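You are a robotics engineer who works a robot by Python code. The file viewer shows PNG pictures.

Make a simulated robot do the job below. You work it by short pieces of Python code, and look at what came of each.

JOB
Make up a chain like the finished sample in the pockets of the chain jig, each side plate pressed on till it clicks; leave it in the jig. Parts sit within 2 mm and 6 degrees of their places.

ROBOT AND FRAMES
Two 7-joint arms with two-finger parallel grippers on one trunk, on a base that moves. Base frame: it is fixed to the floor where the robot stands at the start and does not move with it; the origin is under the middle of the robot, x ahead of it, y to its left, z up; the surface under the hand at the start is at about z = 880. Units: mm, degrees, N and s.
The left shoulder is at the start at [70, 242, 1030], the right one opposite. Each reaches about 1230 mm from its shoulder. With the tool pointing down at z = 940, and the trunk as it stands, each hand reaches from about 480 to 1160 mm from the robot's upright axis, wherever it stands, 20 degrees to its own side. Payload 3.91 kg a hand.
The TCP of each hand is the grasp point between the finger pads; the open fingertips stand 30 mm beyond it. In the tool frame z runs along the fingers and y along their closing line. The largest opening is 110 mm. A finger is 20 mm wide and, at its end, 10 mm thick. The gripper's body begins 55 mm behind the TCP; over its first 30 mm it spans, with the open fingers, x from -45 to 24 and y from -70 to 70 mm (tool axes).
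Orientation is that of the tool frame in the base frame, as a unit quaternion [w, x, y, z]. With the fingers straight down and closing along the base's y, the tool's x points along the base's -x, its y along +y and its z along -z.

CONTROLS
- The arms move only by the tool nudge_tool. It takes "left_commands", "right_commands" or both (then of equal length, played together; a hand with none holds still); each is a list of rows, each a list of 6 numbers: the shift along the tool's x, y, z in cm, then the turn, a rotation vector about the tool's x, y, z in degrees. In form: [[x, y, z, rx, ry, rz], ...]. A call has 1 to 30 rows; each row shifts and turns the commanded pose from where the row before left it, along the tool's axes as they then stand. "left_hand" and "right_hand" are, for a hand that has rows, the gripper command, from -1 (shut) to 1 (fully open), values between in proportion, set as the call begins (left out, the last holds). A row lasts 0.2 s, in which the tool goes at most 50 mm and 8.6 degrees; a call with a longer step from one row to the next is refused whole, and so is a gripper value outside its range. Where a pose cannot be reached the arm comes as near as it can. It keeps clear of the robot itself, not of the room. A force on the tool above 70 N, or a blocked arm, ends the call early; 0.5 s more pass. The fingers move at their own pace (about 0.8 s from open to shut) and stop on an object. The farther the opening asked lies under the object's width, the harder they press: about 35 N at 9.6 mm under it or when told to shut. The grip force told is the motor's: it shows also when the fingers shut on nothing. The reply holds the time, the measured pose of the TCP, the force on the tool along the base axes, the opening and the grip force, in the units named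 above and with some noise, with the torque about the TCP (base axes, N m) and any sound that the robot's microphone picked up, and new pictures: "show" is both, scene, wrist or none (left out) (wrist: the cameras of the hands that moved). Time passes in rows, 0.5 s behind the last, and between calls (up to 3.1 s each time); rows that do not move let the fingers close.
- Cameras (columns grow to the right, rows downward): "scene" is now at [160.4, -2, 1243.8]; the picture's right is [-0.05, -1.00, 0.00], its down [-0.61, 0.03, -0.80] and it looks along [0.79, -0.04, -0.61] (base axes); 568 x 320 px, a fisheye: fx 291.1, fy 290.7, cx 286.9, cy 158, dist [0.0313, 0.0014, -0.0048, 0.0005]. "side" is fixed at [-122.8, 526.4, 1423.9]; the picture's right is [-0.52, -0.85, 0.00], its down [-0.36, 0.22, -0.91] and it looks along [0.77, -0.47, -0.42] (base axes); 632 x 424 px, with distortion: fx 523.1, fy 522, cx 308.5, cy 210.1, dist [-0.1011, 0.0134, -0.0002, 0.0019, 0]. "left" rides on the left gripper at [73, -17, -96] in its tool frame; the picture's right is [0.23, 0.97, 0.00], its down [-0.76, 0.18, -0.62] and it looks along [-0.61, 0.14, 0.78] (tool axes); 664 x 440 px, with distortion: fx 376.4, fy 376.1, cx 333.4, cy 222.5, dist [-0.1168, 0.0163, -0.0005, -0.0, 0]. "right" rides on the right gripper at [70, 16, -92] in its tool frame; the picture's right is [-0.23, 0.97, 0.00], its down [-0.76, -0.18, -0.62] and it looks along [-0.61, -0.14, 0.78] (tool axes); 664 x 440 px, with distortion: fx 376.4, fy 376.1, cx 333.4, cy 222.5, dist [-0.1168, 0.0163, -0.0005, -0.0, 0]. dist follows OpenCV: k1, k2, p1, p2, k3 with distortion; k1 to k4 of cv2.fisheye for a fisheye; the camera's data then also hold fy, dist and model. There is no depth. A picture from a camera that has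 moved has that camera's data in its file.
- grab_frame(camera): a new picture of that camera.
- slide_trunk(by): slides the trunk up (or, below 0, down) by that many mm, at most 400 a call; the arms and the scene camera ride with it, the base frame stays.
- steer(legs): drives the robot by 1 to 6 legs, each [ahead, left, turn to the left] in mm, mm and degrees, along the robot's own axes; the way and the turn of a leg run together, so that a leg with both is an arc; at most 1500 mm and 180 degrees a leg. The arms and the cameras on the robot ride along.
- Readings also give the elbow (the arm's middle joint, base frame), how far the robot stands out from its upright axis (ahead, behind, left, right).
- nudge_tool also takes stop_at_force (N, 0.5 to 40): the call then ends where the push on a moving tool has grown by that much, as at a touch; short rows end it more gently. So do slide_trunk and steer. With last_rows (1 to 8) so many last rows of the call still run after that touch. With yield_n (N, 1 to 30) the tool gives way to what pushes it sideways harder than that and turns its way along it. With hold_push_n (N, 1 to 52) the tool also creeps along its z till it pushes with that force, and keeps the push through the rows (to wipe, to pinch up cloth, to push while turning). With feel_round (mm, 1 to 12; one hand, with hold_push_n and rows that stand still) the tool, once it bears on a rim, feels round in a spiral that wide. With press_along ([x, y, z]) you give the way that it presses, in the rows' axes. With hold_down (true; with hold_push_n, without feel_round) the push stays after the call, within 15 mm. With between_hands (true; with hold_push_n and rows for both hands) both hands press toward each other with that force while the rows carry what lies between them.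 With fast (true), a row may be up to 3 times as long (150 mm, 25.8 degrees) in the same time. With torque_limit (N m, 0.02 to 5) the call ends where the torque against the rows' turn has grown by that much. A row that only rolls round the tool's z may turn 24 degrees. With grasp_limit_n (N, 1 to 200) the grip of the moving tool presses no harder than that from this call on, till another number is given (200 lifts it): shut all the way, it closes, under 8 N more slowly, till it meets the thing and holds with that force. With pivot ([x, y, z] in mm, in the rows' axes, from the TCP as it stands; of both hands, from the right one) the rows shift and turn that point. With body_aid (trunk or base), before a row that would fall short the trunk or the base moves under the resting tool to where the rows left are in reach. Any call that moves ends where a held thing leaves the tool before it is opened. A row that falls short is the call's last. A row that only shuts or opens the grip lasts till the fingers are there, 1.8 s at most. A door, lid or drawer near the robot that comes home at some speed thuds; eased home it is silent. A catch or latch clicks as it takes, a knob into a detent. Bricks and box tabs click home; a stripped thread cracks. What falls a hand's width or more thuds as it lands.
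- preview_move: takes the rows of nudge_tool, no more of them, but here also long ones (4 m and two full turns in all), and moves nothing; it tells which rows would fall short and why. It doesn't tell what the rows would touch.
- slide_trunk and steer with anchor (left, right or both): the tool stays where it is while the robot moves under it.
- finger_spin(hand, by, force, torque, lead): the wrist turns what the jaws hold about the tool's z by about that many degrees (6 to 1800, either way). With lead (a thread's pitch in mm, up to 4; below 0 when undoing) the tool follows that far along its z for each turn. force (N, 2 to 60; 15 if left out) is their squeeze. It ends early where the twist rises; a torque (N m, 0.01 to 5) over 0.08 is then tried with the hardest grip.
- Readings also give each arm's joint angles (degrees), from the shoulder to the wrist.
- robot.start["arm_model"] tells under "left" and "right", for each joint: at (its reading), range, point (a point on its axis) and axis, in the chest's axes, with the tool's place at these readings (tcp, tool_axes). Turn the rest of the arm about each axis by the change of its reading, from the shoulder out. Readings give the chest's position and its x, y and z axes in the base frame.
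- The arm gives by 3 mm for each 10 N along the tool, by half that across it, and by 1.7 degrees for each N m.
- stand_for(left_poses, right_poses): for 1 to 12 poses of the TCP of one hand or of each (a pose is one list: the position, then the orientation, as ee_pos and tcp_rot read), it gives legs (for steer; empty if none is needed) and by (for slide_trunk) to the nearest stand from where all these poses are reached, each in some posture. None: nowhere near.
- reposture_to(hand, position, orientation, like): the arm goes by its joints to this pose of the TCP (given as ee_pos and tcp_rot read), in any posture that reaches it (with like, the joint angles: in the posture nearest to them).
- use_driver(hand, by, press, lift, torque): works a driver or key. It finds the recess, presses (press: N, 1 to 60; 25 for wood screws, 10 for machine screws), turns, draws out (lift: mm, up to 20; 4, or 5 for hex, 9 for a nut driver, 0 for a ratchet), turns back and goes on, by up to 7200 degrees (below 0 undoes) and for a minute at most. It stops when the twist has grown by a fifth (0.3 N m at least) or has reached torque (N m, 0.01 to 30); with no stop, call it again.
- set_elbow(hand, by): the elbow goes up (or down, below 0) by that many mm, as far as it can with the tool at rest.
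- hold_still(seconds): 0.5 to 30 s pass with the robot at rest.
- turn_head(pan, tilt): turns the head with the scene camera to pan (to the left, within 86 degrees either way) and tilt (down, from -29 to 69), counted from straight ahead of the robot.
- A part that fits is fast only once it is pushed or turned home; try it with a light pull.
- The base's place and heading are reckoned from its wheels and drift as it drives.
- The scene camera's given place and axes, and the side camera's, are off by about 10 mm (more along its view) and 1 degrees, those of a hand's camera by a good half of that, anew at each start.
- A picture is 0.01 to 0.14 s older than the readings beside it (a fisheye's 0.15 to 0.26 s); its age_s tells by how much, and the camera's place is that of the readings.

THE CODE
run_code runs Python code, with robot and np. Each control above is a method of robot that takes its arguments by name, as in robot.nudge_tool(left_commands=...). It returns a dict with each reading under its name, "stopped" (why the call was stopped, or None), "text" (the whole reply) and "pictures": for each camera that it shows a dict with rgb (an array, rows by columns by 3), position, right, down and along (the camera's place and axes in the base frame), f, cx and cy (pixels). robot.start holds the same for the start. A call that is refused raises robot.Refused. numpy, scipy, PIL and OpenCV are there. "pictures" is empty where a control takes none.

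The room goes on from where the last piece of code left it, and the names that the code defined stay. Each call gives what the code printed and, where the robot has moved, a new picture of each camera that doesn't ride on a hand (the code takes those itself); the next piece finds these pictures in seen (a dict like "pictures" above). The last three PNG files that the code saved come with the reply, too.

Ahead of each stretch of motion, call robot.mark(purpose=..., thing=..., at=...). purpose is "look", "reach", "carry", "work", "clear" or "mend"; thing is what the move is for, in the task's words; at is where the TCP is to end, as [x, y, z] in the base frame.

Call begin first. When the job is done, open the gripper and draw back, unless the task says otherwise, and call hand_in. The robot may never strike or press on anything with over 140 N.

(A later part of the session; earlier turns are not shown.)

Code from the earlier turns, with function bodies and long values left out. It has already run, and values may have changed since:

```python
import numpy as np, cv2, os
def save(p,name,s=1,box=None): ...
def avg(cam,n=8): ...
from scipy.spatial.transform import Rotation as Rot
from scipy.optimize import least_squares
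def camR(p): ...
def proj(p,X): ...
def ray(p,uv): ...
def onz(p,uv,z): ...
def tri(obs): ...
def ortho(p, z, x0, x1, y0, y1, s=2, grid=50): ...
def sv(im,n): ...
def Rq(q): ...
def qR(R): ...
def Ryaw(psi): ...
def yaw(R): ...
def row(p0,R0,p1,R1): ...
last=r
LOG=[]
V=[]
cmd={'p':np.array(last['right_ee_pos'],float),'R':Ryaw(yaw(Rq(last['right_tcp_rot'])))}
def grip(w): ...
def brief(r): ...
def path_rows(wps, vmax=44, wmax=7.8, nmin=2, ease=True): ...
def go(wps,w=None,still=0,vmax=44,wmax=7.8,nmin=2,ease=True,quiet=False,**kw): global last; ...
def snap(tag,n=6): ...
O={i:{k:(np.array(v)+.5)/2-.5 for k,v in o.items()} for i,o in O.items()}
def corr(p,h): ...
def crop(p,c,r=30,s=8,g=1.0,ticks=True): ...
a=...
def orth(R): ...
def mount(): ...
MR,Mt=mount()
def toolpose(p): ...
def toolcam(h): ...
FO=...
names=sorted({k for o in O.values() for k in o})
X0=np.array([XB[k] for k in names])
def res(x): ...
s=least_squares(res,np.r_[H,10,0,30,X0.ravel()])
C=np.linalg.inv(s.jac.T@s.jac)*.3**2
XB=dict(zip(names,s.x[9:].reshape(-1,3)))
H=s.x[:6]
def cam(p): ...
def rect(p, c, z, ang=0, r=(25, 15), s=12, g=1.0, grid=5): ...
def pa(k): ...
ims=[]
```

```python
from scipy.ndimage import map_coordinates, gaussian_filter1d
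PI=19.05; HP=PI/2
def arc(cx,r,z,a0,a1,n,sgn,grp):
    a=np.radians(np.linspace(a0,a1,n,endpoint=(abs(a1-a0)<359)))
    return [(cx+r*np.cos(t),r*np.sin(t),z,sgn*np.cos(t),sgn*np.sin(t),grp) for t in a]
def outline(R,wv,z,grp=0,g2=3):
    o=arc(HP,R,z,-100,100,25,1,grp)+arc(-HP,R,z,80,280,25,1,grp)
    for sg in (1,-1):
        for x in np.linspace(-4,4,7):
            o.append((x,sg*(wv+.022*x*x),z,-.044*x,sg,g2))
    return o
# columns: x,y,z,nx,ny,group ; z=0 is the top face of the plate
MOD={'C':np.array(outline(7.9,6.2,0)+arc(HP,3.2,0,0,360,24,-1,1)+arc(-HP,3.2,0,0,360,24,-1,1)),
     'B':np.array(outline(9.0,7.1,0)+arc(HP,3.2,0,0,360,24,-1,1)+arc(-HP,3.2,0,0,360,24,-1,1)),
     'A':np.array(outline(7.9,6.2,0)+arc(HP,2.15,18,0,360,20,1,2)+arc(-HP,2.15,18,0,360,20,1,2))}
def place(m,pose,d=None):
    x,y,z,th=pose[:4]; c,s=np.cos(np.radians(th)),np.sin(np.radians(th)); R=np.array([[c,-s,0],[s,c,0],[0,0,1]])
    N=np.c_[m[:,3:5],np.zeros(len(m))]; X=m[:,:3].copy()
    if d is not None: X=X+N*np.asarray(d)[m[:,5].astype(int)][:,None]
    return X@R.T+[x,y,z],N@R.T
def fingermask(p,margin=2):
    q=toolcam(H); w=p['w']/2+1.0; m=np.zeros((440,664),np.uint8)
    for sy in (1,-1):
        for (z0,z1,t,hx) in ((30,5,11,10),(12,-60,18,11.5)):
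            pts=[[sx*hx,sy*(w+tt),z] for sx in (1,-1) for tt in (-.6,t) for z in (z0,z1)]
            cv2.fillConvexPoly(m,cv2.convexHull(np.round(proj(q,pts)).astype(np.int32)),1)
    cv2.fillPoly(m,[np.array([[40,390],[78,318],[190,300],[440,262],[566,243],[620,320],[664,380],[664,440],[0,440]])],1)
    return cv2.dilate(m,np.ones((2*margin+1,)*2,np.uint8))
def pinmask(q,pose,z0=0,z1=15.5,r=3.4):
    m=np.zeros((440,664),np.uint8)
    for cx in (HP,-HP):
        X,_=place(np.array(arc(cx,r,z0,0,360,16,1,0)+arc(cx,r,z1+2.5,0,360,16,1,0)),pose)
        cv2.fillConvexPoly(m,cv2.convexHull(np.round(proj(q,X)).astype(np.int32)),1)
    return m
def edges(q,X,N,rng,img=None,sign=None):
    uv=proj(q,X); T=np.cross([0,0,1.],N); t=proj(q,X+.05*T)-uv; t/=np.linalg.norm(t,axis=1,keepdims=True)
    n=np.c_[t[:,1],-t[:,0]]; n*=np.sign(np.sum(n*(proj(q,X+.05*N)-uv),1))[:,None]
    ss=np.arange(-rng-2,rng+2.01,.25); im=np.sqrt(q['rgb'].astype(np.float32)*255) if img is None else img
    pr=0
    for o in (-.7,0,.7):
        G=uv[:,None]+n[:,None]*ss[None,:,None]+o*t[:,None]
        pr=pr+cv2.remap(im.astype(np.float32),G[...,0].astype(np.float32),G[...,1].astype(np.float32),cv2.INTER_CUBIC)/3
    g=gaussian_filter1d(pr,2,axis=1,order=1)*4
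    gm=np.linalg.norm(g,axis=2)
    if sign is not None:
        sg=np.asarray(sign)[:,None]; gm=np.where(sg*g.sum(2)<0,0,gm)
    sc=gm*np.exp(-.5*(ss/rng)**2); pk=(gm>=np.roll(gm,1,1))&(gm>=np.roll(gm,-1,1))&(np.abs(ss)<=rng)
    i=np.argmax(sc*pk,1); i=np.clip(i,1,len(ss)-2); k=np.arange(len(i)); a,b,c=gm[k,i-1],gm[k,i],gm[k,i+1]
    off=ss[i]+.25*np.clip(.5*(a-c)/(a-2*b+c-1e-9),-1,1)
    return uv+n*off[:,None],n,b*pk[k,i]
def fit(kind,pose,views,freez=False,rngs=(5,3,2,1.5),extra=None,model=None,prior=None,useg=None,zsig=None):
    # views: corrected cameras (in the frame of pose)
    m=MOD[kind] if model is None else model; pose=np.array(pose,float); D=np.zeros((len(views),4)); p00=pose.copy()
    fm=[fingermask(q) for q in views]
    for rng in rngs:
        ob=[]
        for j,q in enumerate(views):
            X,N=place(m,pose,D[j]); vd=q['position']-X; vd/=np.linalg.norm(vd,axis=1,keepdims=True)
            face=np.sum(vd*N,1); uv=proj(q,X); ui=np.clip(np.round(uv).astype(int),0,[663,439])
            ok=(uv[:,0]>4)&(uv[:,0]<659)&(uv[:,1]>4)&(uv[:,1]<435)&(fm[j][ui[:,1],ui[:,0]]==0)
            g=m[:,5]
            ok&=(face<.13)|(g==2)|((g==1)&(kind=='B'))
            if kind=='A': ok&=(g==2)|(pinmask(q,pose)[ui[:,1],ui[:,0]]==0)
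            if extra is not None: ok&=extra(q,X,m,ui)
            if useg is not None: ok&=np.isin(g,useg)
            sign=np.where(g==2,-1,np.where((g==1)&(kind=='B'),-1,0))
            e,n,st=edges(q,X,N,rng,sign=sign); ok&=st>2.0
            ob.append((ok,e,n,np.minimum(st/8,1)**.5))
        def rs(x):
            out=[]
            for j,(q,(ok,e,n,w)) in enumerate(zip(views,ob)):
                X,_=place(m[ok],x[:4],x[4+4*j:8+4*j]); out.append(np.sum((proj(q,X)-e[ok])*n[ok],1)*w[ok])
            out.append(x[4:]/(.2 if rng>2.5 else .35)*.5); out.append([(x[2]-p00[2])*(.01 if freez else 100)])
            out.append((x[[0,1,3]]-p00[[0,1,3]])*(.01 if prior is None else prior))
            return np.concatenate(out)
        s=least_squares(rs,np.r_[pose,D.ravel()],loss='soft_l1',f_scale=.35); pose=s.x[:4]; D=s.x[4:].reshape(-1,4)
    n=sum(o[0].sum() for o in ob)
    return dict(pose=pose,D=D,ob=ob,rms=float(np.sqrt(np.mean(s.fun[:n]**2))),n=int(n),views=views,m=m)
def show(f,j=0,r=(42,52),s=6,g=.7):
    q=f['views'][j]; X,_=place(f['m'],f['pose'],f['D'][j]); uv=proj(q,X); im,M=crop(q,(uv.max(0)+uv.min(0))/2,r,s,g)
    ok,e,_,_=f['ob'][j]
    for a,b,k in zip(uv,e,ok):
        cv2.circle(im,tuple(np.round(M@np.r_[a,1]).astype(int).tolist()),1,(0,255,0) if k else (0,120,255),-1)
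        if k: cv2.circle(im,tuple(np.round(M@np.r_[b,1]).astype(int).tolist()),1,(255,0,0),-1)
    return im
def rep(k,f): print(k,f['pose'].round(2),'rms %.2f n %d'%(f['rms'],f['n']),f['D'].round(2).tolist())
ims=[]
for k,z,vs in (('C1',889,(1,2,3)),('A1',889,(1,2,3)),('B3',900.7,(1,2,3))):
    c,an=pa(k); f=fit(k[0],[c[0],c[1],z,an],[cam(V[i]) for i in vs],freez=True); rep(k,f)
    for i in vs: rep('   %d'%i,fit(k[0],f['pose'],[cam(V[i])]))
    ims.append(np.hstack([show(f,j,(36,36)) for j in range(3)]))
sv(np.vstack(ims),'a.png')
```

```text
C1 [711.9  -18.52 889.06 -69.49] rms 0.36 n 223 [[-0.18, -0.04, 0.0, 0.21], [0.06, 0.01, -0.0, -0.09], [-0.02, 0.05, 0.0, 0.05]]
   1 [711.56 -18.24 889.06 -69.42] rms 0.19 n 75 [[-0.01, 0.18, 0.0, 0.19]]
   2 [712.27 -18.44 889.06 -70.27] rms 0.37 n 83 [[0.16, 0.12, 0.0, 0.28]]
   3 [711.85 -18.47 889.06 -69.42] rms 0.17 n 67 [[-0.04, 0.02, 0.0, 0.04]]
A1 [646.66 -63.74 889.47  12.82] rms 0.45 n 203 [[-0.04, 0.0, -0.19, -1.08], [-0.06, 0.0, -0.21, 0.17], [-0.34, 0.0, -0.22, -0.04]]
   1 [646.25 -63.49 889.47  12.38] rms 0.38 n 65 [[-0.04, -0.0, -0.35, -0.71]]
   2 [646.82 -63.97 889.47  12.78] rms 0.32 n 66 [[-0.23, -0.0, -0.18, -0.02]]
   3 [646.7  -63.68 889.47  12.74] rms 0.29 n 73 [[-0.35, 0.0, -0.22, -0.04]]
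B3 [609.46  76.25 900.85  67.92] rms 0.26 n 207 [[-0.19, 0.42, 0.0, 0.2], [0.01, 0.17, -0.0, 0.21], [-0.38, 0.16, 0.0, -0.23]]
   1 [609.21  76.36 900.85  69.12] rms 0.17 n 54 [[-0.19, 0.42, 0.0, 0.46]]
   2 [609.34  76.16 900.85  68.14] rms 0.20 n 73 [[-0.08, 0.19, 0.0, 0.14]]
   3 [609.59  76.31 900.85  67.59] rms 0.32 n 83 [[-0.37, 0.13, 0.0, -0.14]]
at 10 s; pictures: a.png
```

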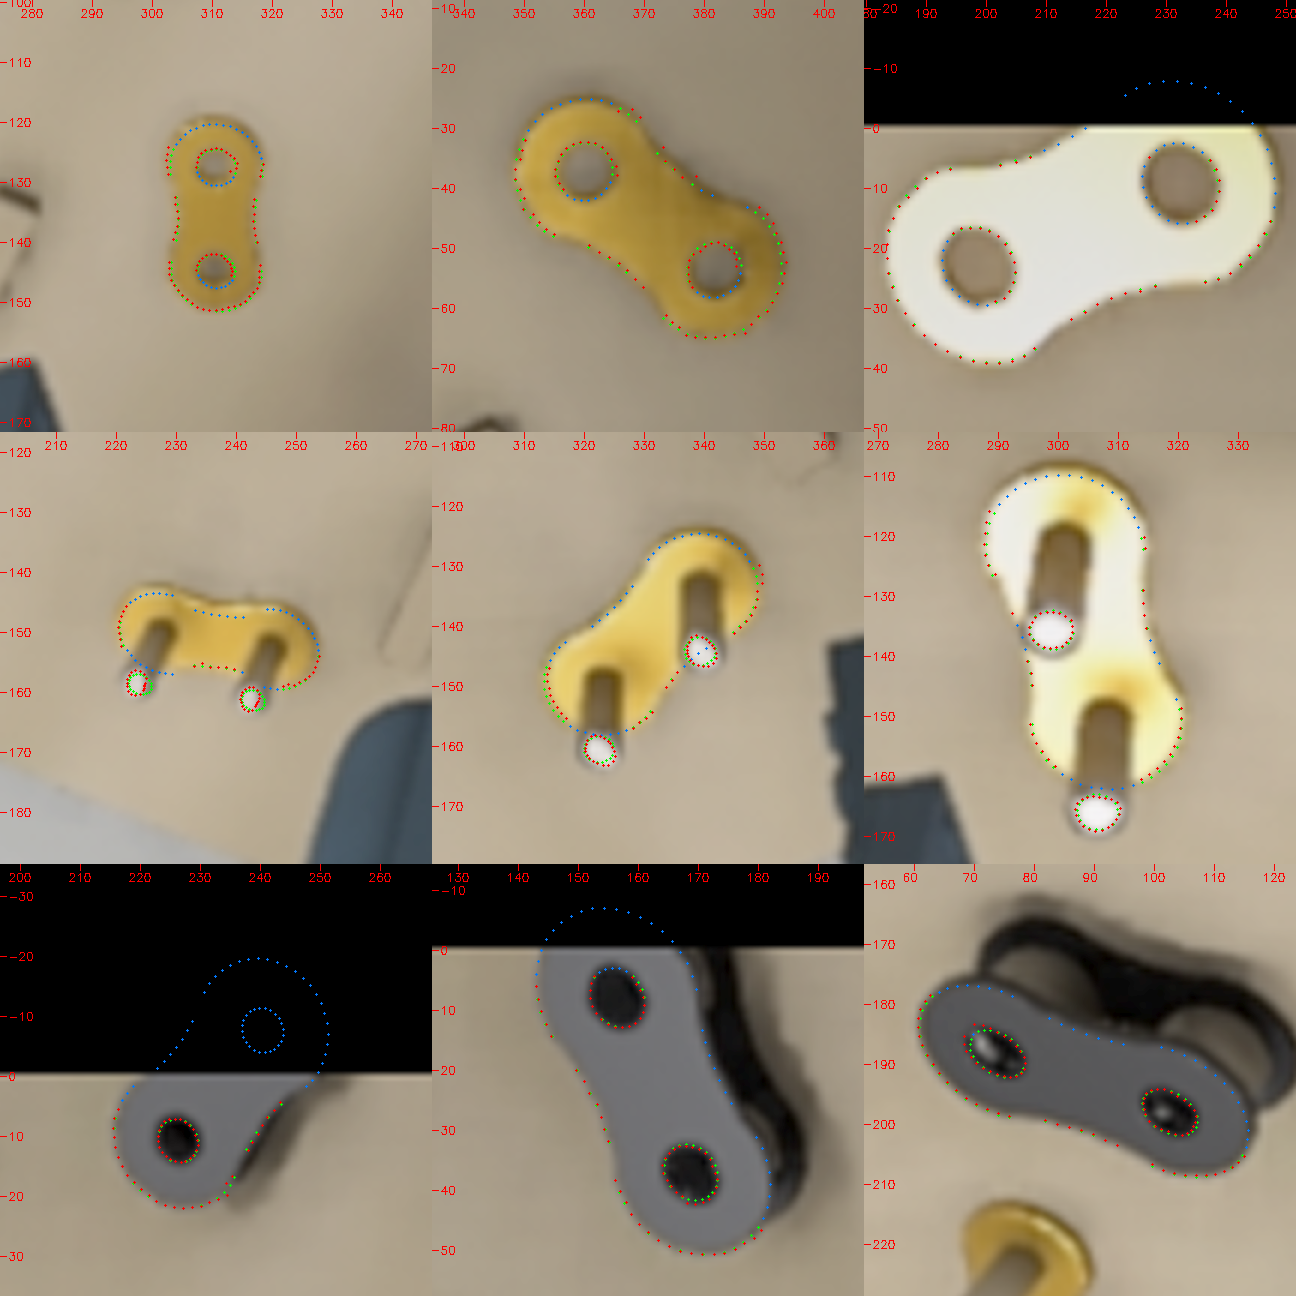

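```python
def true():
    p=robot.grab_frame(camera='right')['pictures']['right']; return toolpose(p)
def sync():
    cmd['p'],cmd['R']=true()
def tp(tag=''):
    t,R=true(); print(tag,'true',t.round(2),'yaw %.2f'%yaw(R),'tilt',np.degrees(R[:2,2]).round(2),'err',(t-cmd['p']).round(2),'%.2f'%((yaw(R)-yaw(cmd['R'])+180)%360-180)); return t,R
sync()
go([([646.66,-63.74,948],12.8)],w=20,vmax=25); tp()
p=snap('A1hover'); f=fit('A',[646.66,-63.74,889.4,12.8],[cam(p)]); rep('A1',f)
f2=fit('A',[646.66,-63.74,889.4,12.8],[cam(p),cam(V[3]),cam(V[2])],freez=True); rep('A1',f2)
sv(show(f,0,(60,60),8),'a.png'); save(p,'b.png',2)
```

```text
t 11.7 pos [647.0, -61.3, 947.6] yaw 12.63 tilt [-0.23 -0.03] F [-0.1, -0.1, 0.3] T [0.01, -0.02, 0.0] w 19.6 0.1 stop None ["right joints allow a turn about the tool's z of: [130.0, -220.0]"] | err [ 0.3  2.4 -0.4]
 true [645.64 -61.4  947.86] yaw 12.62 tilt [-0.18  0.01] err [-1.02  2.34 -0.14] -0.18
A1 [645.55 -62.8  889.4   12.96] rms 0.50 n 60 [[-0.15, -0.0, -0.02, -0.05]]
A1 [647.04 -63.73 890.08  12.5 ] rms 0.43 n 186 [[0.89, -0.0, -1.44, -1.25], [-0.36, -0.0, -0.23, -0.07], [-0.28, -0.0, -0.18, -0.04]]
at 12 s; pictures: scene, side, a.png, b.png
```

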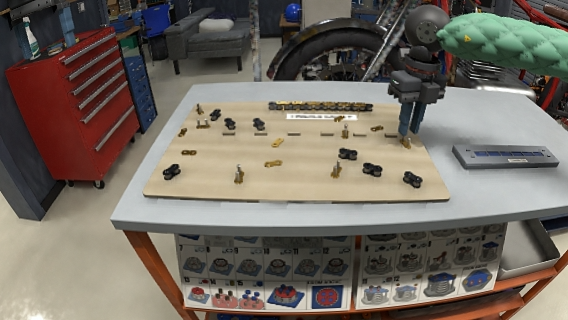

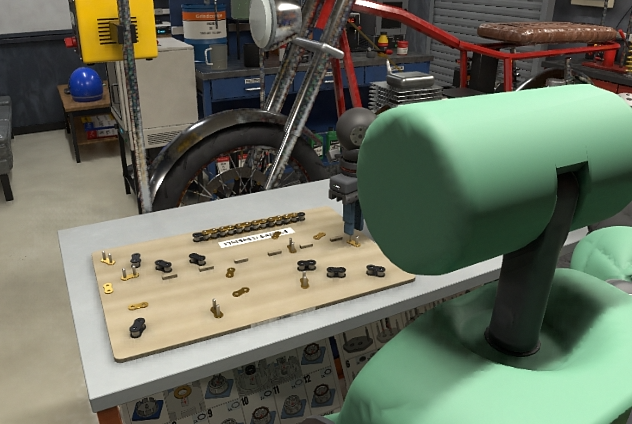

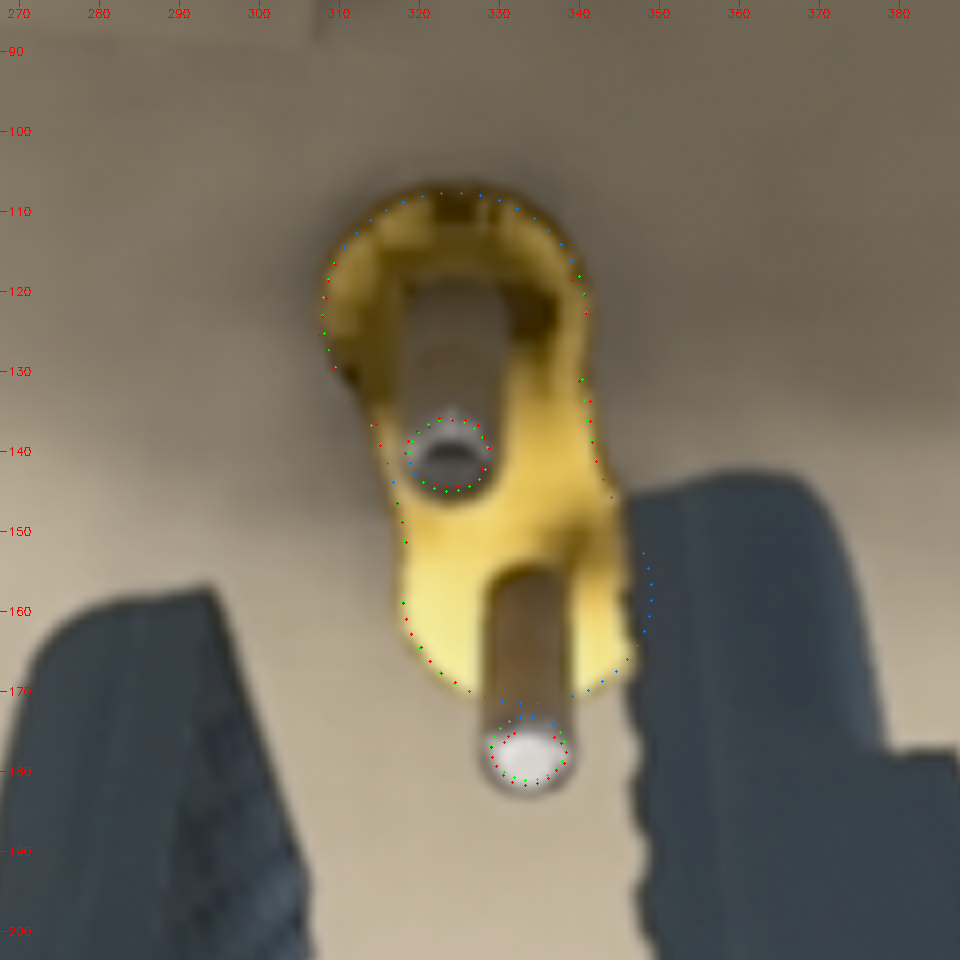

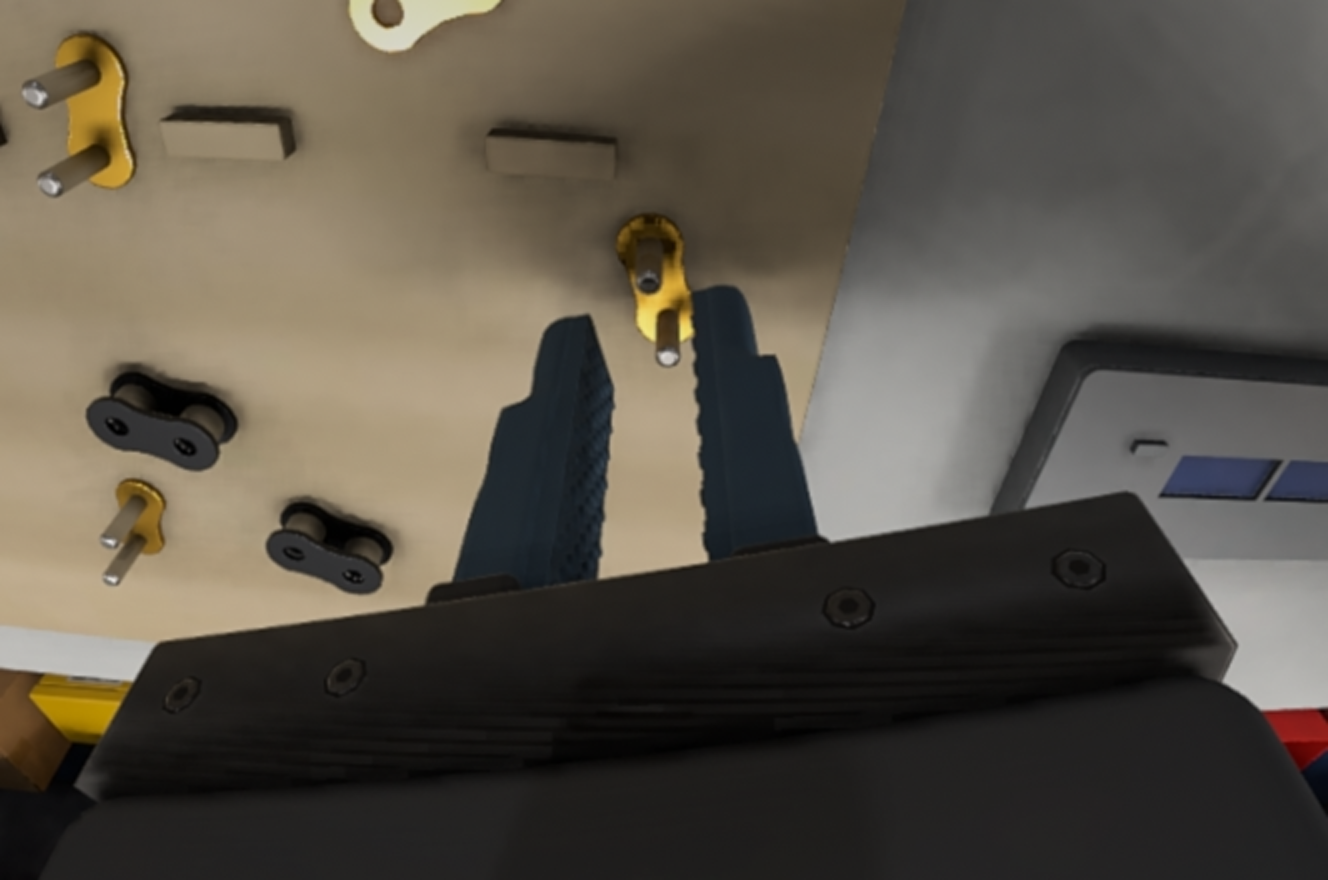

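```python
RP=2.9; ZP=17.2
def model(kind,pose,q):
    # rows: x,y,z,nx,ny,group,vertical-edge flag
    if kind!='A':
        m=MOD[kind]; return np.c_[m,np.zeros(len(m))]
    o=[list(v)+[0] for v in outline(7.75,6.15,0)]
    c,s=np.cos(np.radians(pose[3])),np.sin(np.radians(pose[3])); cp=q['position'][:2]-pose[:2]; cp=np.array([c*cp[0]+s*cp[1],-s*cp[0]+c*cp[1]])
    for cx in (HP,-HP):
        a=np.degrees(np.arctan2(cp[1],cp[0]-cx))
        o+=[list(v)+[0] for v in arc(cx,RP,ZP,a+100,a+260,12,1,2)]
        for sg in (1,-1):
            t=np.radians(a+sg*88)
            for z in np.linspace(3,15,7): o.append([cx+RP*np.cos(t),RP*np.sin(t),z,np.cos(t),np.sin(t),1,1])
    return np.array(o)
def edges(q,X,N,rng,vert,sign=None):
    uv=proj(q,X); T=np.cross([0,0,1.],N); T[vert>0]=[0,0,1]; t=proj(q,X+.05*T)-uv; t/=np.linalg.norm(t,axis=1,keepdims=True)
    n=np.c_[t[:,1],-t[:,0]]; n*=np.sign(np.sum(n*(proj(q,X+.05*N)-uv),1))[:,None]
    ss=np.arange(-rng-2,rng+2.01,.25); im=np.sqrt(q['rgb'].astype(np.float32)*255)
    pr=0
    for o in (-.7,0,.7):
        G=uv[:,None]+n[:,None]*ss[None,:,None]+o*t[:,None]
        pr=pr+cv2.remap(im,G[...,0].astype(np.float32),G[...,1].astype(np.float32),cv2.INTER_CUBIC)/3
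    g=gaussian_filter1d(pr,2,axis=1,order=1)*4
    gm=np.linalg.norm(g,axis=2)
    if sign is not None:
        sg=np.asarray(sign)[:,None]; gm=np.where(sg*g.sum(2)<0,0,gm)
    sc=gm*np.exp(-.5*(ss/rng)**2); pk=(gm>=np.roll(gm,1,1))&(gm>=np.roll(gm,-1,1))&(np.abs(ss)<=rng)
    i=np.argmax(sc*pk,1); i=np.clip(i,1,len(ss)-2); k=np.arange(len(i)); a,b,c=gm[k,i-1],gm[k,i],gm[k,i+1]
    off=ss[i]+.25*np.clip(.5*(a-c)/(a-2*b+c-1e-9),-1,1)
    return uv+n*off[:,None],n,b*pk[k,i]
def fit(kind,pose,views,freez=False,rngs=(5,3,2,1.5),extra=None,prior=None,useg=None,mfun=None):
    pose=np.array(pose,float); D=np.zeros((len(views),4)); p00=pose.copy()
    fm=[fingermask(q) for q in views]
    for rng in rngs:
        ob=[]
        for j,q in enumerate(views):
            m=(mfun or model)(kind,pose,q)
            X,N=place(m,pose,D[j]); vd=q['position']-X; vd/=np.linalg.norm(vd,axis=1,keepdims=True)
            face=np.sum(vd*N,1); uv=proj(q,X); ui=np.clip(np.round(uv).astype(int),0,[663,439])
            ok=(uv[:,0]>4)&(uv[:,0]<659)&(uv[:,1]>4)&(uv[:,1]<435)&(fm[j][ui[:,1],ui[:,0]]==0)
            g=m[:,5]
            ok&=(face<.13)|((g==1)&(kind=='B'))
            if kind=='A': ok&=(g==2)|(g==1)|(pinmask(q,pose)[ui[:,1],ui[:,0]]==0)
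            if extra is not None: ok&=extra(q,X,m,ui)
            if useg is not None: ok&=np.isin(g,useg)
            sign=np.where((g==1)&(kind=='B'),-1,0)
            if kind=='A': sign=np.where((g==1)|(g==2),1,0)
            e,n,st=edges(q,X,N,rng,m[:,6],sign=sign); ok&=st>2.0
            ob.append((ok,e,n,np.minimum(st/8,1)**.5,m))
        def rs(x):
            out=[]
            for j,(q,(ok,e,n,w,m)) in enumerate(zip(views,ob)):
                X,_=place(m[ok],x[:4],x[4+4*j:8+4*j]); out.append(np.sum((proj(q,X)-e[ok])*n[ok],1)*w[ok])
            out.append(x[4:]/(.1 if rng>2.5 else .25)*.5); out.append([(x[2]-p00[2])*(.01 if freez else 100)])
            out.append((x[[0,1,3]]-p00[[0,1,3]])*(.01 if prior is None else prior))
            return np.concatenate(out)
        s=least_squares(rs,np.r_[pose,D.ravel()],loss='soft_l1',f_scale=.35); pose=s.x[:4]; D=s.x[4:].reshape(-1,4)
    n=sum(o[0].sum() for o in ob)
    return dict(pose=pose,D=D,ob=ob,rms=float(np.sqrt(np.mean(s.fun[:n]**2))),n=int(n),views=views)
def show(f,j=0,r=(42,52),s=6,g=.7):
    q=f['views'][j]; ok,e,_,_,m=f['ob'][j]; X,_=place(m,f['pose'],f['D'][j]); uv=proj(q,X); im,M=crop(q,(uv.max(0)+uv.min(0))/2,r,s,g)
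    for a,b,k in zip(uv,e,ok):
        cv2.circle(im,tuple(np.round(M@np.r_[a,1]).astype(int).tolist()),1,(0,255,0) if k else (0,120,255),-1)
        if k: cv2.circle(im,tuple(np.round(M@np.r_[b,1]).astype(int).tolist()),1,(255,0,0),-1)
    return im
ims=[]
for k,z,vs in (('A1',889.3,(1,2,3,4)),('A2',889.3,(1,3,4)),('A3',889.3,(2,3,4)),('B3',900.8,(2,3,4)),('B2',900.8,(1,2,3,4))):
    c,an=pa(k)
    for i in vs:
        f=fit(k[0],[c[0],c[1],z,an],[cam(V[i])]); rep(k+'   %d'%i,f)
        if i>=3 and k[0]=='A': ims.append(show(f,0,(36,46)))
sv(np.vstack([np.hstack(ims[0::2]),np.hstack(ims[1::2])]),'a.png')
print([p['age_s'] for p in V])
```

```text
A1   1 [646.64 -59.76 889.3   14.2 ] rms 0.49 n 69 [[-0.03, -0.29, -0.26, 2.36]]
A1   2 [646.42 -64.51 889.3   11.94] rms 0.25 n 78 [[-0.38, -0.02, 0.53, -0.11]]
A1   3 [646.83 -63.7  889.3   12.59] rms 0.32 n 85 [[-0.13, -0.18, 0.59, -0.01]]
A1   4 [645.23 -62.84 889.3   12.56] rms 0.45 n 74 [[-0.02, -0.06, 0.2, -0.01]]
A2   1 [691.93  63.05 889.3  -15.8 ] rms 0.39 n 90 [[0.28, 0.1, 0.69, 0.2]]
A2   3 [691.61  63.57 889.3  -15.13] rms 0.33 n 76 [[-0.6, -0.03, 0.24, -0.51]]
A2   4 [690.63  64.14 889.3  -15.18] rms 0.48 n 72 [[-0.14, 0.0, 0.17, -0.04]]
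A3   2 [565.38 107.61 889.3  -25.79] rms 0.32 n 88 [[-0.32, -0.14, 0.49, -0.09]]
A3   3 [567.62 105.63 889.3  -25.54] rms 0.62 n 63 [[0.38, -0.12, -0.13, 0.33]]
A3   4 [565.22 107.84 889.3  -25.48] rms 0.49 n 58 [[0.2, -0.1, -0.04, 0.15]]
B3   2 [609.32  76.17 900.8   68.14] rms 0.20 n 73 [[-0.08, 0.18, 0.0, 0.13]]
B3   3 [609.56  76.35 900.8   67.6 ] rms 0.32 n 83 [[-0.35, 0.13, 0.0, -0.11]]
B3   4 [608.11  77.74 900.8   67.52] rms 0.30 n 84 [[-0.17, 0.13, 0.0, 0.07]]
B2   1 [558.47  41.1  900.8   58.05] rms 0.18 n 88 [[-0.13, 0.26, 0.0, 0.24]]
B2   2 [558.37  40.79 900.8   58.52] rms 0.31 n 84 [[-0.25, 0.18, 0.0, -0.02]]
B2   3 [558.96  40.92 900.8   57.34] rms 0.22 n 83 [[-0.33, 0.14, 0.0, -0.13]]
B2   4 [557.14  42.29 900.8   57.85] rms 0.33 n 83 [[-0.29, 0.02, 0.0, -0.01]]
[0.041, 0.043, 0.027, 0.022, 0.033]
at 12 s; pictures: a.png
```

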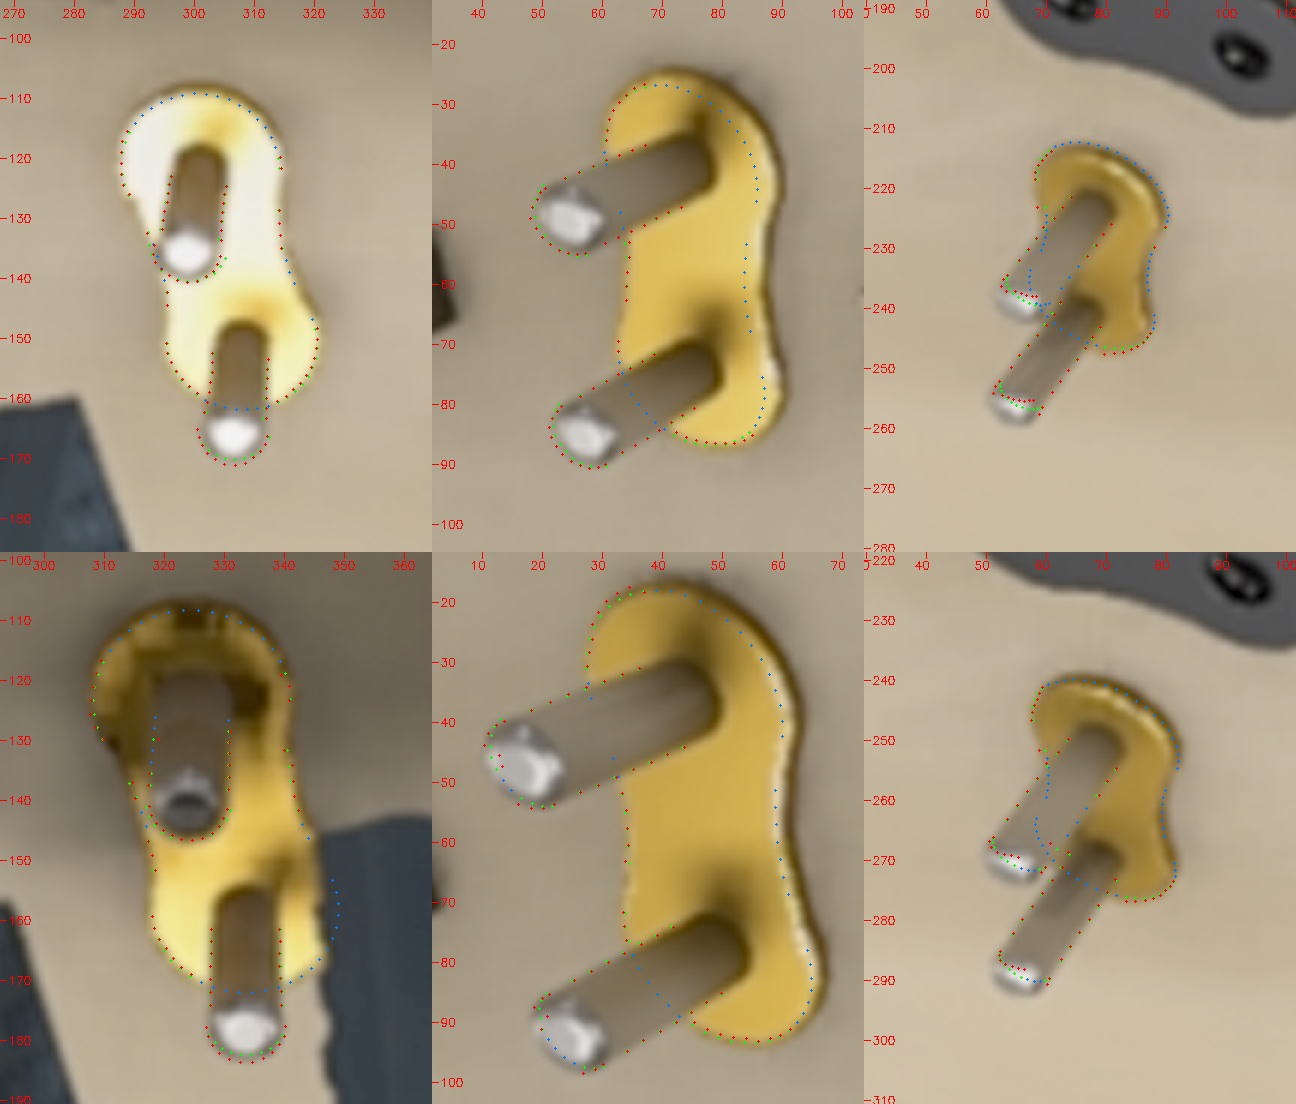

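```python
p2=avg('right'); print(p2['position'],V[-1]['position'],p2['age_s'])
print(np.abs(p2['rgb'].astype(float)-V[-1]['rgb']).mean())
g1=cv2.cvtColor(V[-1]['rgb'],cv2.COLOR_RGB2GRAY)[:240].astype(np.float32); g2=cv2.cvtColor(p2['rgb'],cv2.COLOR_RGB2GRAY)[:240].astype(np.float32)
print(cv2.phaseCorrelate(g1[:120,:320],g2[:120,:320]))
print(seen.keys())
for r in LOG: print(r['time_s'],r['right_joint angles'],r['chest position'],r['chest axes'],r['right_elbow'])
```

```text
[ 717.6  -61.4 1040.8] [ 717.6  -61.4 1040.8] 0.033
1.4572072380430814
((-0.004094588489152784, 0.006546767805708953), 0.9916086735328039)
dict_keys(['scene', 'side'])
5.4 [119.3, 42.3, -94.9, 105.2, -65.4, 98.7, -61.7] [8.3, 223.7, 1030.4] [[1.0, -0.0035, -0.0085], [0.0035, 1.0, -0.0016], [0.0085, 0.0016, 1.0]] [438.9, -355.9, 1237.1]
7.6 [121.7, 52.0, -104.1, 112.8, -68.3, 93.0, -9.4] [8.7, 222.7, 1029.8] [[1.0, -0.0034, -0.0082], [0.0034, 1.0, -0.0009], [0.0082, 0.0009, 1.0]] [380.5, -426.2, 1212.0]
9.8 [123.2, 58.2, -112.5, 117.1, -72.6, 87.9, 39.6] [7.1, 221.4, 1027.2] [[1.0, -0.0034, -0.0079], [0.0034, 1.0, -0.0006], [0.0079, 0.0005, 1.0]] [338.7, -462.7, 1189.0]
11.7 [120.7, 58.5, -113.2, 120.3, -75.0, 85.1, 45.2] [7.1, 221.5, 1027.2] [[1.0, -0.0035, -0.0079], [0.0034, 1.0, -0.0006], [0.0079, 0.0006, 1.0]] [343.2, -465.4, 1175.6]
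at 12 s; pictures: none, as the robot has not moved
```

```python
RP=2.8; ZP=18.0
def intool(pose,p):
    t,R=toolpose(p); X=R.T@(np.array(pose[:3])-t); a=np.radians(pose[3]); d=R.T@[np.cos(a),np.sin(a),0]
    return X,(np.degrees(np.arctan2(d[1],d[0]))+90)%180-90
def est():
    # mean of the two pose readings
    t,R=true(); R2=Rq(last['right_tcp_rot']); return (t+np.array(last['right_ee_pos']))/2,Rot.from_matrix([R,R2]).mean().as_matrix()
def sync(): cmd['p'],cmd['R']=est()
def tp(tag=''):
    t,R=est(); print(tag,'est',t.round(2),'yaw %.2f'%yaw(R),'tilt',np.degrees(R[:2,2]).round(2),'err',(t-cmd['p']).round(2),'%.2f'%((yaw(R)-yaw(cmd['R'])+180)%360-180)); return t,R
def toworld(pose,p):
    # part pose fitted with the picture's own data -> with the mean pose
    X,a=intool(pose,p); t,R=p['est']; W=t+R@X; d=R@[np.cos(np.radians(a)),np.sin(np.radians(a)),0]
    return np.r_[W,np.degrees(np.arctan2(d[1],d[0]))]
def snap(tag,n=6):
    p=avg('right',n); p['tcp']=np.array(last['right_ee_pos']); p['Rt']=Rq(last['right_tcp_rot']); p['w']=last['right_gripper_width']; p['tag']=tag; p['cmd']=(cmd['p'].copy(),cmd['R'].copy()); p['t']=last['time_s']
    setest(p); V.append(p); return p
def setest(p):
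    t,R=toolpose(p); p['est']=((t+p['tcp'])/2,Rot.from_matrix([R,p['Rt']]).mean().as_matrix())
for p in V: setest(p)
def cam(p,pose=None):
    # true camera (mount fit H) on the tool pose 'est'
    t,R=p['est'] if pose is None else pose; q=dict(p); q['position']=t+R@Mt; q['right'],q['down'],q['along']=MR@R.T; return corr(q,H)
def intool(pose,p):
    t,R=p['est']; X=R.T@(np.array(pose[:3])-t); a=np.radians(pose[3]); d=R.T@[np.cos(a),np.sin(a),0]
    return X,(np.degrees(np.arctan2(d[1],d[0]))+90)%180-90
p=V[-1]; f=fit('A',[646.2,-63.,889.3,12.8],[cam(p)]); rep('A1',f); print(intool(f['pose'],p))
sync(); tgt=np.r_[f['pose'][:2],923.0]
go([(tgt,f['pose'][3])],vmax=12); tp()
p=snap('A1down'); f=fit('A',f['pose'],[cam(p)]); rep('A1',f); print(intool(f['pose'],p))
sv(show(f,0,(60,60),8),'a.png')
```

```text
A1 [646.12 -62.8  889.3   12.53] rms 0.41 n 75 [[-0.01, 0.01, 0.14, -0.01]]
(array([-0.30623372,  1.40947126, 58.42987923]), np.float64(0.094059362604483))
t 12.9 pos [647.1, -62.8, 922.1] yaw 12.63 tilt [-0.23 -0.03] F [-0.3, 0.7, -0.1] T [-0.02, 0.0, 0.01] w 19.6 0.1 stop None ["right joints allow a turn about the tool's z of: [130.0, -220.0]"] | err [ 1.  -0.  -0.9]
 est [647.32 -62.54 922.93] yaw 12.66 tilt [-0.2  -0.04] err [ 1.19  0.26 -0.07] 0.13
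A1 [646.82 -62.38 889.3   13.18] rms 0.46 n 65 [[-0.12, -0.1, 0.28, -0.05]]
(array([-0.3307253 , -0.25954983, 33.63351227]), np.float64(-0.5245212997840127))
at 13 s; pictures: scene, side, a.png
```

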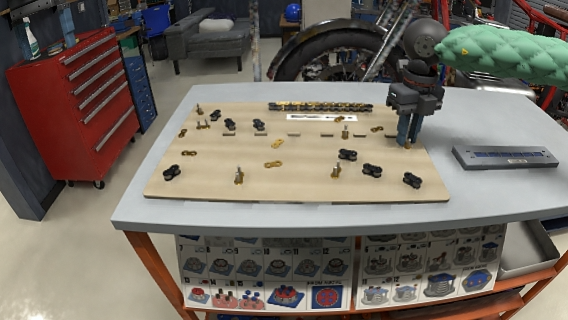

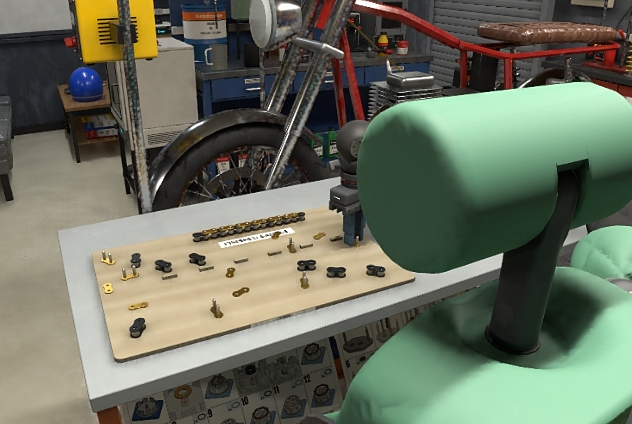

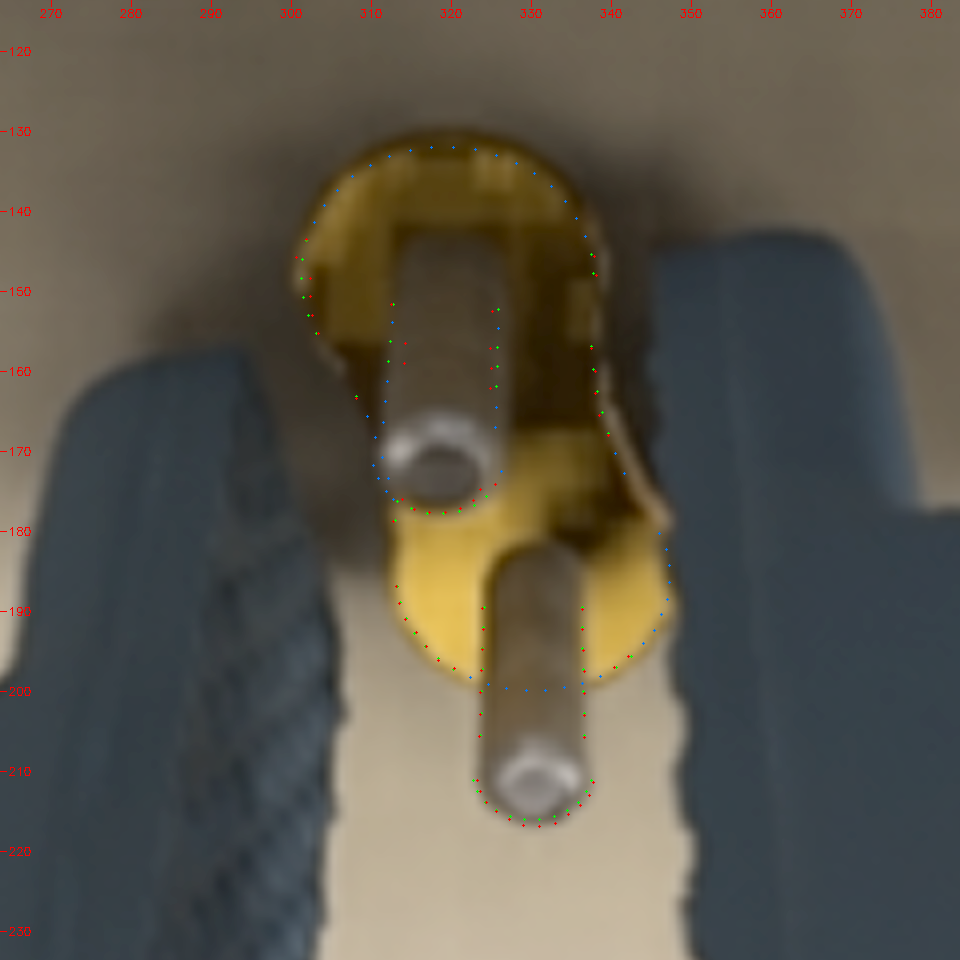

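```python
def hold(w,n=1,**kw):
    global last
    r=robot.nudge_tool(right_commands=[[0]*6]*n,right_hand=grip(w),**kw); last=r; LOG.append(r); brief(r); return r
hold(0)
p=snap('A1grip'); f=fit('A',f['pose'],[cam(p)]); rep('A1',f); print(intool(f['pose'],p))
sv(show(f,0,(60,60),8),'a.png')
JA,JB=17.9,8.3
def jmodel(kind,pose,q,idx=range(6)):
    o=[]
    for i in idx:
        c=(2.5-i)*2*PI     # pocket 0 is the left one (+y); local x points to the left
        for sg in (1,-1):
            for y in np.linspace(-6.3,6.3,7): o.append([c+sg*JA,y,0,sg,0,0,0])
            for x in np.linspace(-15.5,15.5,11): o.append([c+x,sg*JB,0,0,sg,1,0])
    return np.array(o)
def fit(kind,pose,views,freez=False,rngs=(5,3,2,1.5),extra=None,prior=None,useg=None,mfun=None,ds=.25):
    pose=np.array(pose,float); D=np.zeros((len(views),4)); p00=pose.copy()
    fm=[fingermask(q) for q in views]
    if kind=='J' and mfun is None: mfun=jmodel
    for rng in rngs:
        ob=[]
        for j,q in enumerate(views):
            m=(mfun or model)(kind,pose,q)
            X,N=place(m,pose,D[j]); vd=q['position']-X; vd/=np.linalg.norm(vd,axis=1,keepdims=True)
            face=np.sum(vd*N,1); uv=proj(q,X); ui=np.clip(np.round(uv).astype(int),0,[663,439])
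            ok=(uv[:,0]>4)&(uv[:,0]<659)&(uv[:,1]>4)&(uv[:,1]<435)&(fm[j][ui[:,1],ui[:,0]]==0)&(-vd@q['along']>.6)
            g=m[:,5]
            if kind!='J': ok&=(face<.13)|((g==1)&(kind=='B'))
            if kind=='A': ok&=(g==2)|(g==1)|(pinmask(q,pose)[ui[:,1],ui[:,0]]==0)
            if extra is not None: ok&=extra(q,X,m,ui)
            if useg is not None: ok&=np.isin(g,useg)
            sign=np.where((g==1)&(kind=='B'),-1,0)
            if kind=='A': sign=np.where((g==1)|(g==2),1,0)
            if kind=='J': sign=np.ones(len(g))
            e,n,st=edges(q,X,N,rng,m[:,6],sign=sign); ok&=st>2.0
            ob.append((ok,e,n,np.minimum(st/8,1)**.5,m))
        def rs(x):
            out=[]
            for j,(q,(ok,e,n,w,m)) in enumerate(zip(views,ob)):
                X,_=place(m[ok],x[:4],x[4+4*j:8+4*j]); out.append(np.sum((proj(q,X)-e[ok])*n[ok],1)*w[ok])
            out.append(x[4:]/(.1 if rng>2.5 else ds)*.5); out.append([(x[2]-p00[2])*(.01 if freez else 100)])
            out.append((x[[0,1,3]]-p00[[0,1,3]])*(.01 if prior is None else prior))
            return np.concatenate(out)
        s=least_squares(rs,np.r_[pose,D.ravel()],loss='soft_l1',f_scale=.35); pose=s.x[:4]; D=s.x[4:].reshape(-1,4)
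    n=sum(o[0].sum() for o in ob)
    return dict(pose=pose,D=D,ob=ob,rms=float(np.sqrt(np.mean(s.fun[:n]**2))),n=int(n),views=views)
J=np.array([582.7,-329.2,895.4,86.8])
for i in (1,3): rep('J%d'%i,fit('J',J,[cam(V[i])]))
fj=fit('J',J,[cam(V[1]),cam(V[3])],freez=True); rep('J',fj); J=fj['pose']
sv(show(fj,1,(120,50),5),'b.png'); sv(show(fj,0,(50,90),6),'c.png')
```

```text
t 13.6 pos [647.1, -63.2, 921.7] yaw 12.63 tilt [-0.23 -0.03] F [0.3, 0.1, -0.8] T [0.0, -0.02, 0.01] w 4.6 34.9 stop None ["right joints allow a turn about the tool's z of: [130.0, -220.0]"] | err [ 1.  -0.4 -1.3]
A1 [646.26 -62.52 889.3   13.18] rms 0.05 n 3 [[-0.0, -0.0, -0.0, -0.0]]
(array([-0.76294718, -0.60791876, 33.27022526]), np.float64(-0.5247239313885785))
J1 [ 581.54 -329.26  895.4    86.46] rms 0.18 n 133 [[-0.55, 0.14, 0.0, 0.0]]
J3 [ 582.38 -328.13  895.4    86.51] rms 0.16 n 119 [[-0.13, -0.01, 0.0, 0.0]]
J [ 581.52 -329.29  894.49   86.46] rms 0.35 n 252 [[-0.48, 0.17, -0.0, 0.0], [-0.1, 0.02, 0.0, 0.0]]
at 14 s; pictures: scene, side, a.png, b.png, c.png
```

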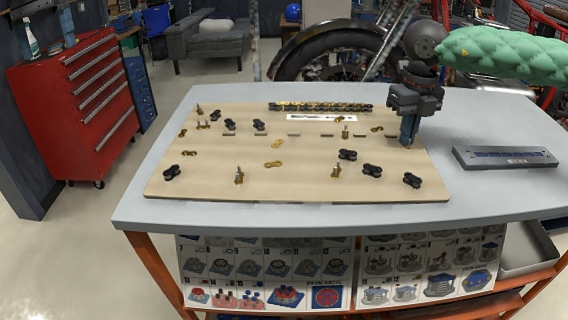

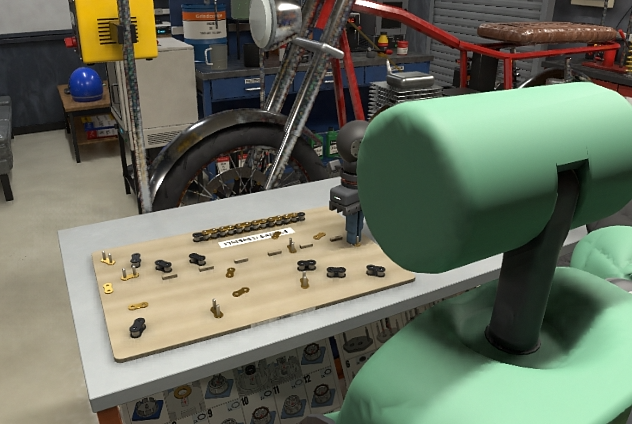

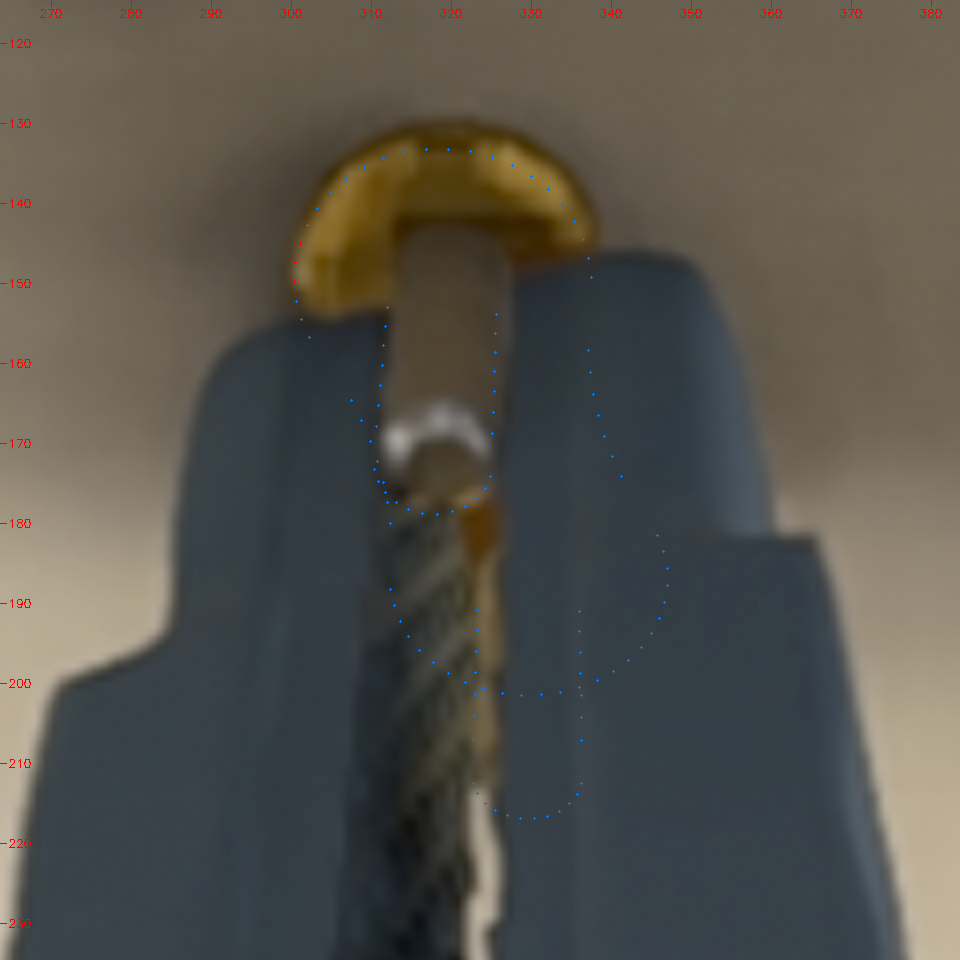

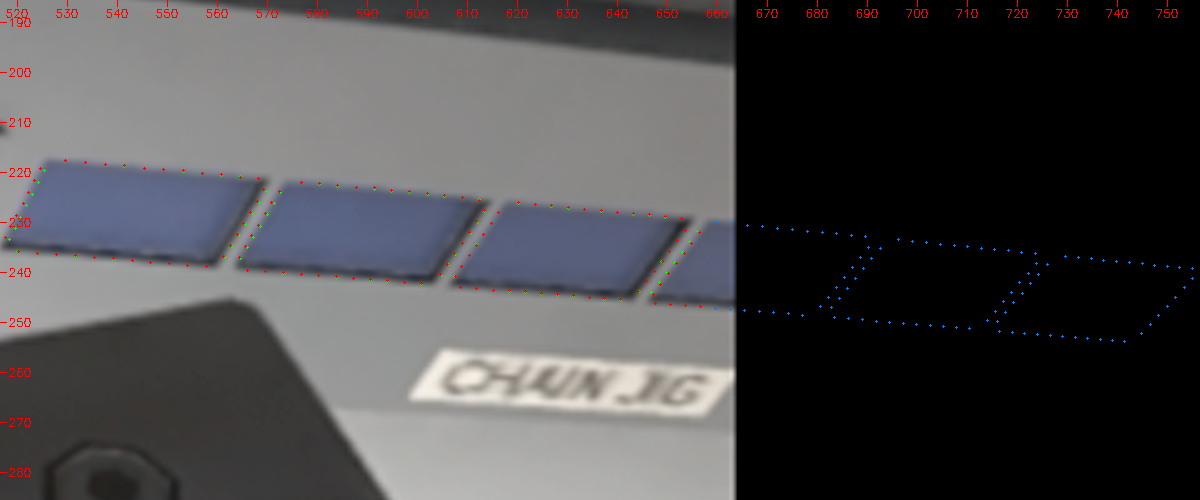

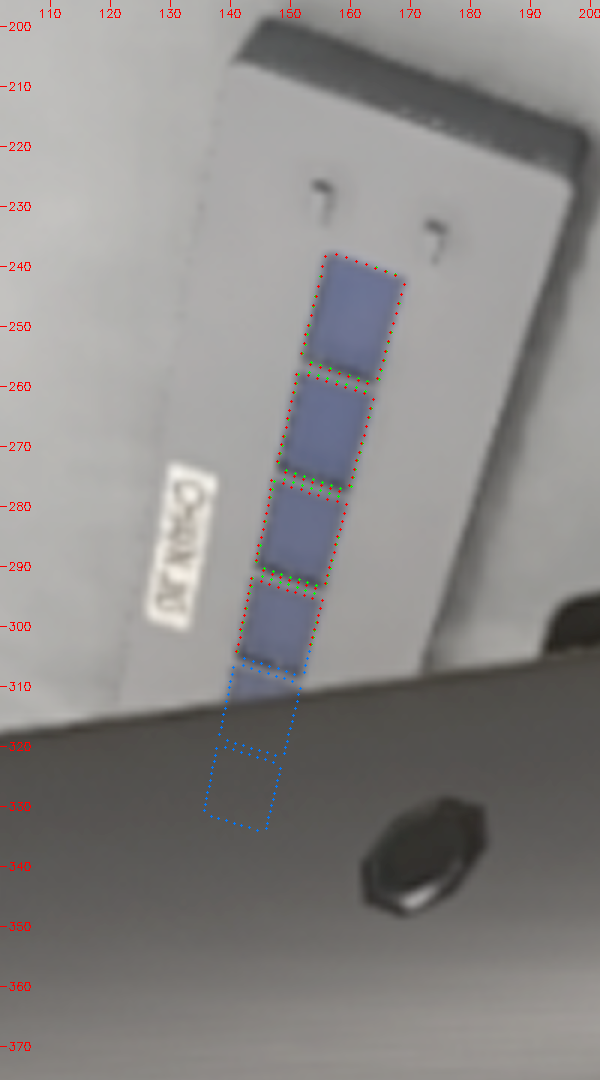

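```python
def jpt(J,u,v=0):
    a=np.radians(J[3]); return np.array([J[0]+u*np.cos(a)-v*np.sin(a),J[1]+u*np.sin(a)+v*np.cos(a)])
def upock(i): return (2.5-i)*2*PI
J[2]=895.0
P5=jpt(J,upock(5))
robot.mark(purpose="carry",thing="first pin link to the far pocket of the chain jig",at=[P5[0],P5[1],928])
sync(); c=cmd['p']
go([([c[0],c[1],945],12.6),([c[0]-5,c[1]-25,968],18),([P5[0]+3,P5[1]+35,965],84),([P5[0],P5[1],942],86.5)]); tp()
p=snap('A1hov'); fj=fit('J',J,[cam(p)]); rep('J',fj)
save(p,'a.png',2); sv(crop(p,(325,110),(80,110),5,.7)[0],'b.png')
```

```text
t 17.3 pos [574.2, -423.6, 941.9] yaw 86.35 tilt [-0.07  0.25] F [0.8, -0.7, -0.4] T [0.01, 0.0, 0.0] w 4.6 34.8 stop None ["right joints allow a turn about the tool's z of: [230.0, -100.0]"] | err [-1.4  0.8 -0.1]
 est [ 574.4  -423.44  941.24] yaw 86.35 tilt [-0.05  0.32] err [-1.25  0.92 -0.76] -0.15
J [ 580.99 -330.12  895.     86.43] rms 0.38 n 43 [[-1.07, 0.23, 0.0, 0.0]]
at 17 s; pictures: scene, side, a.png, b.png
```

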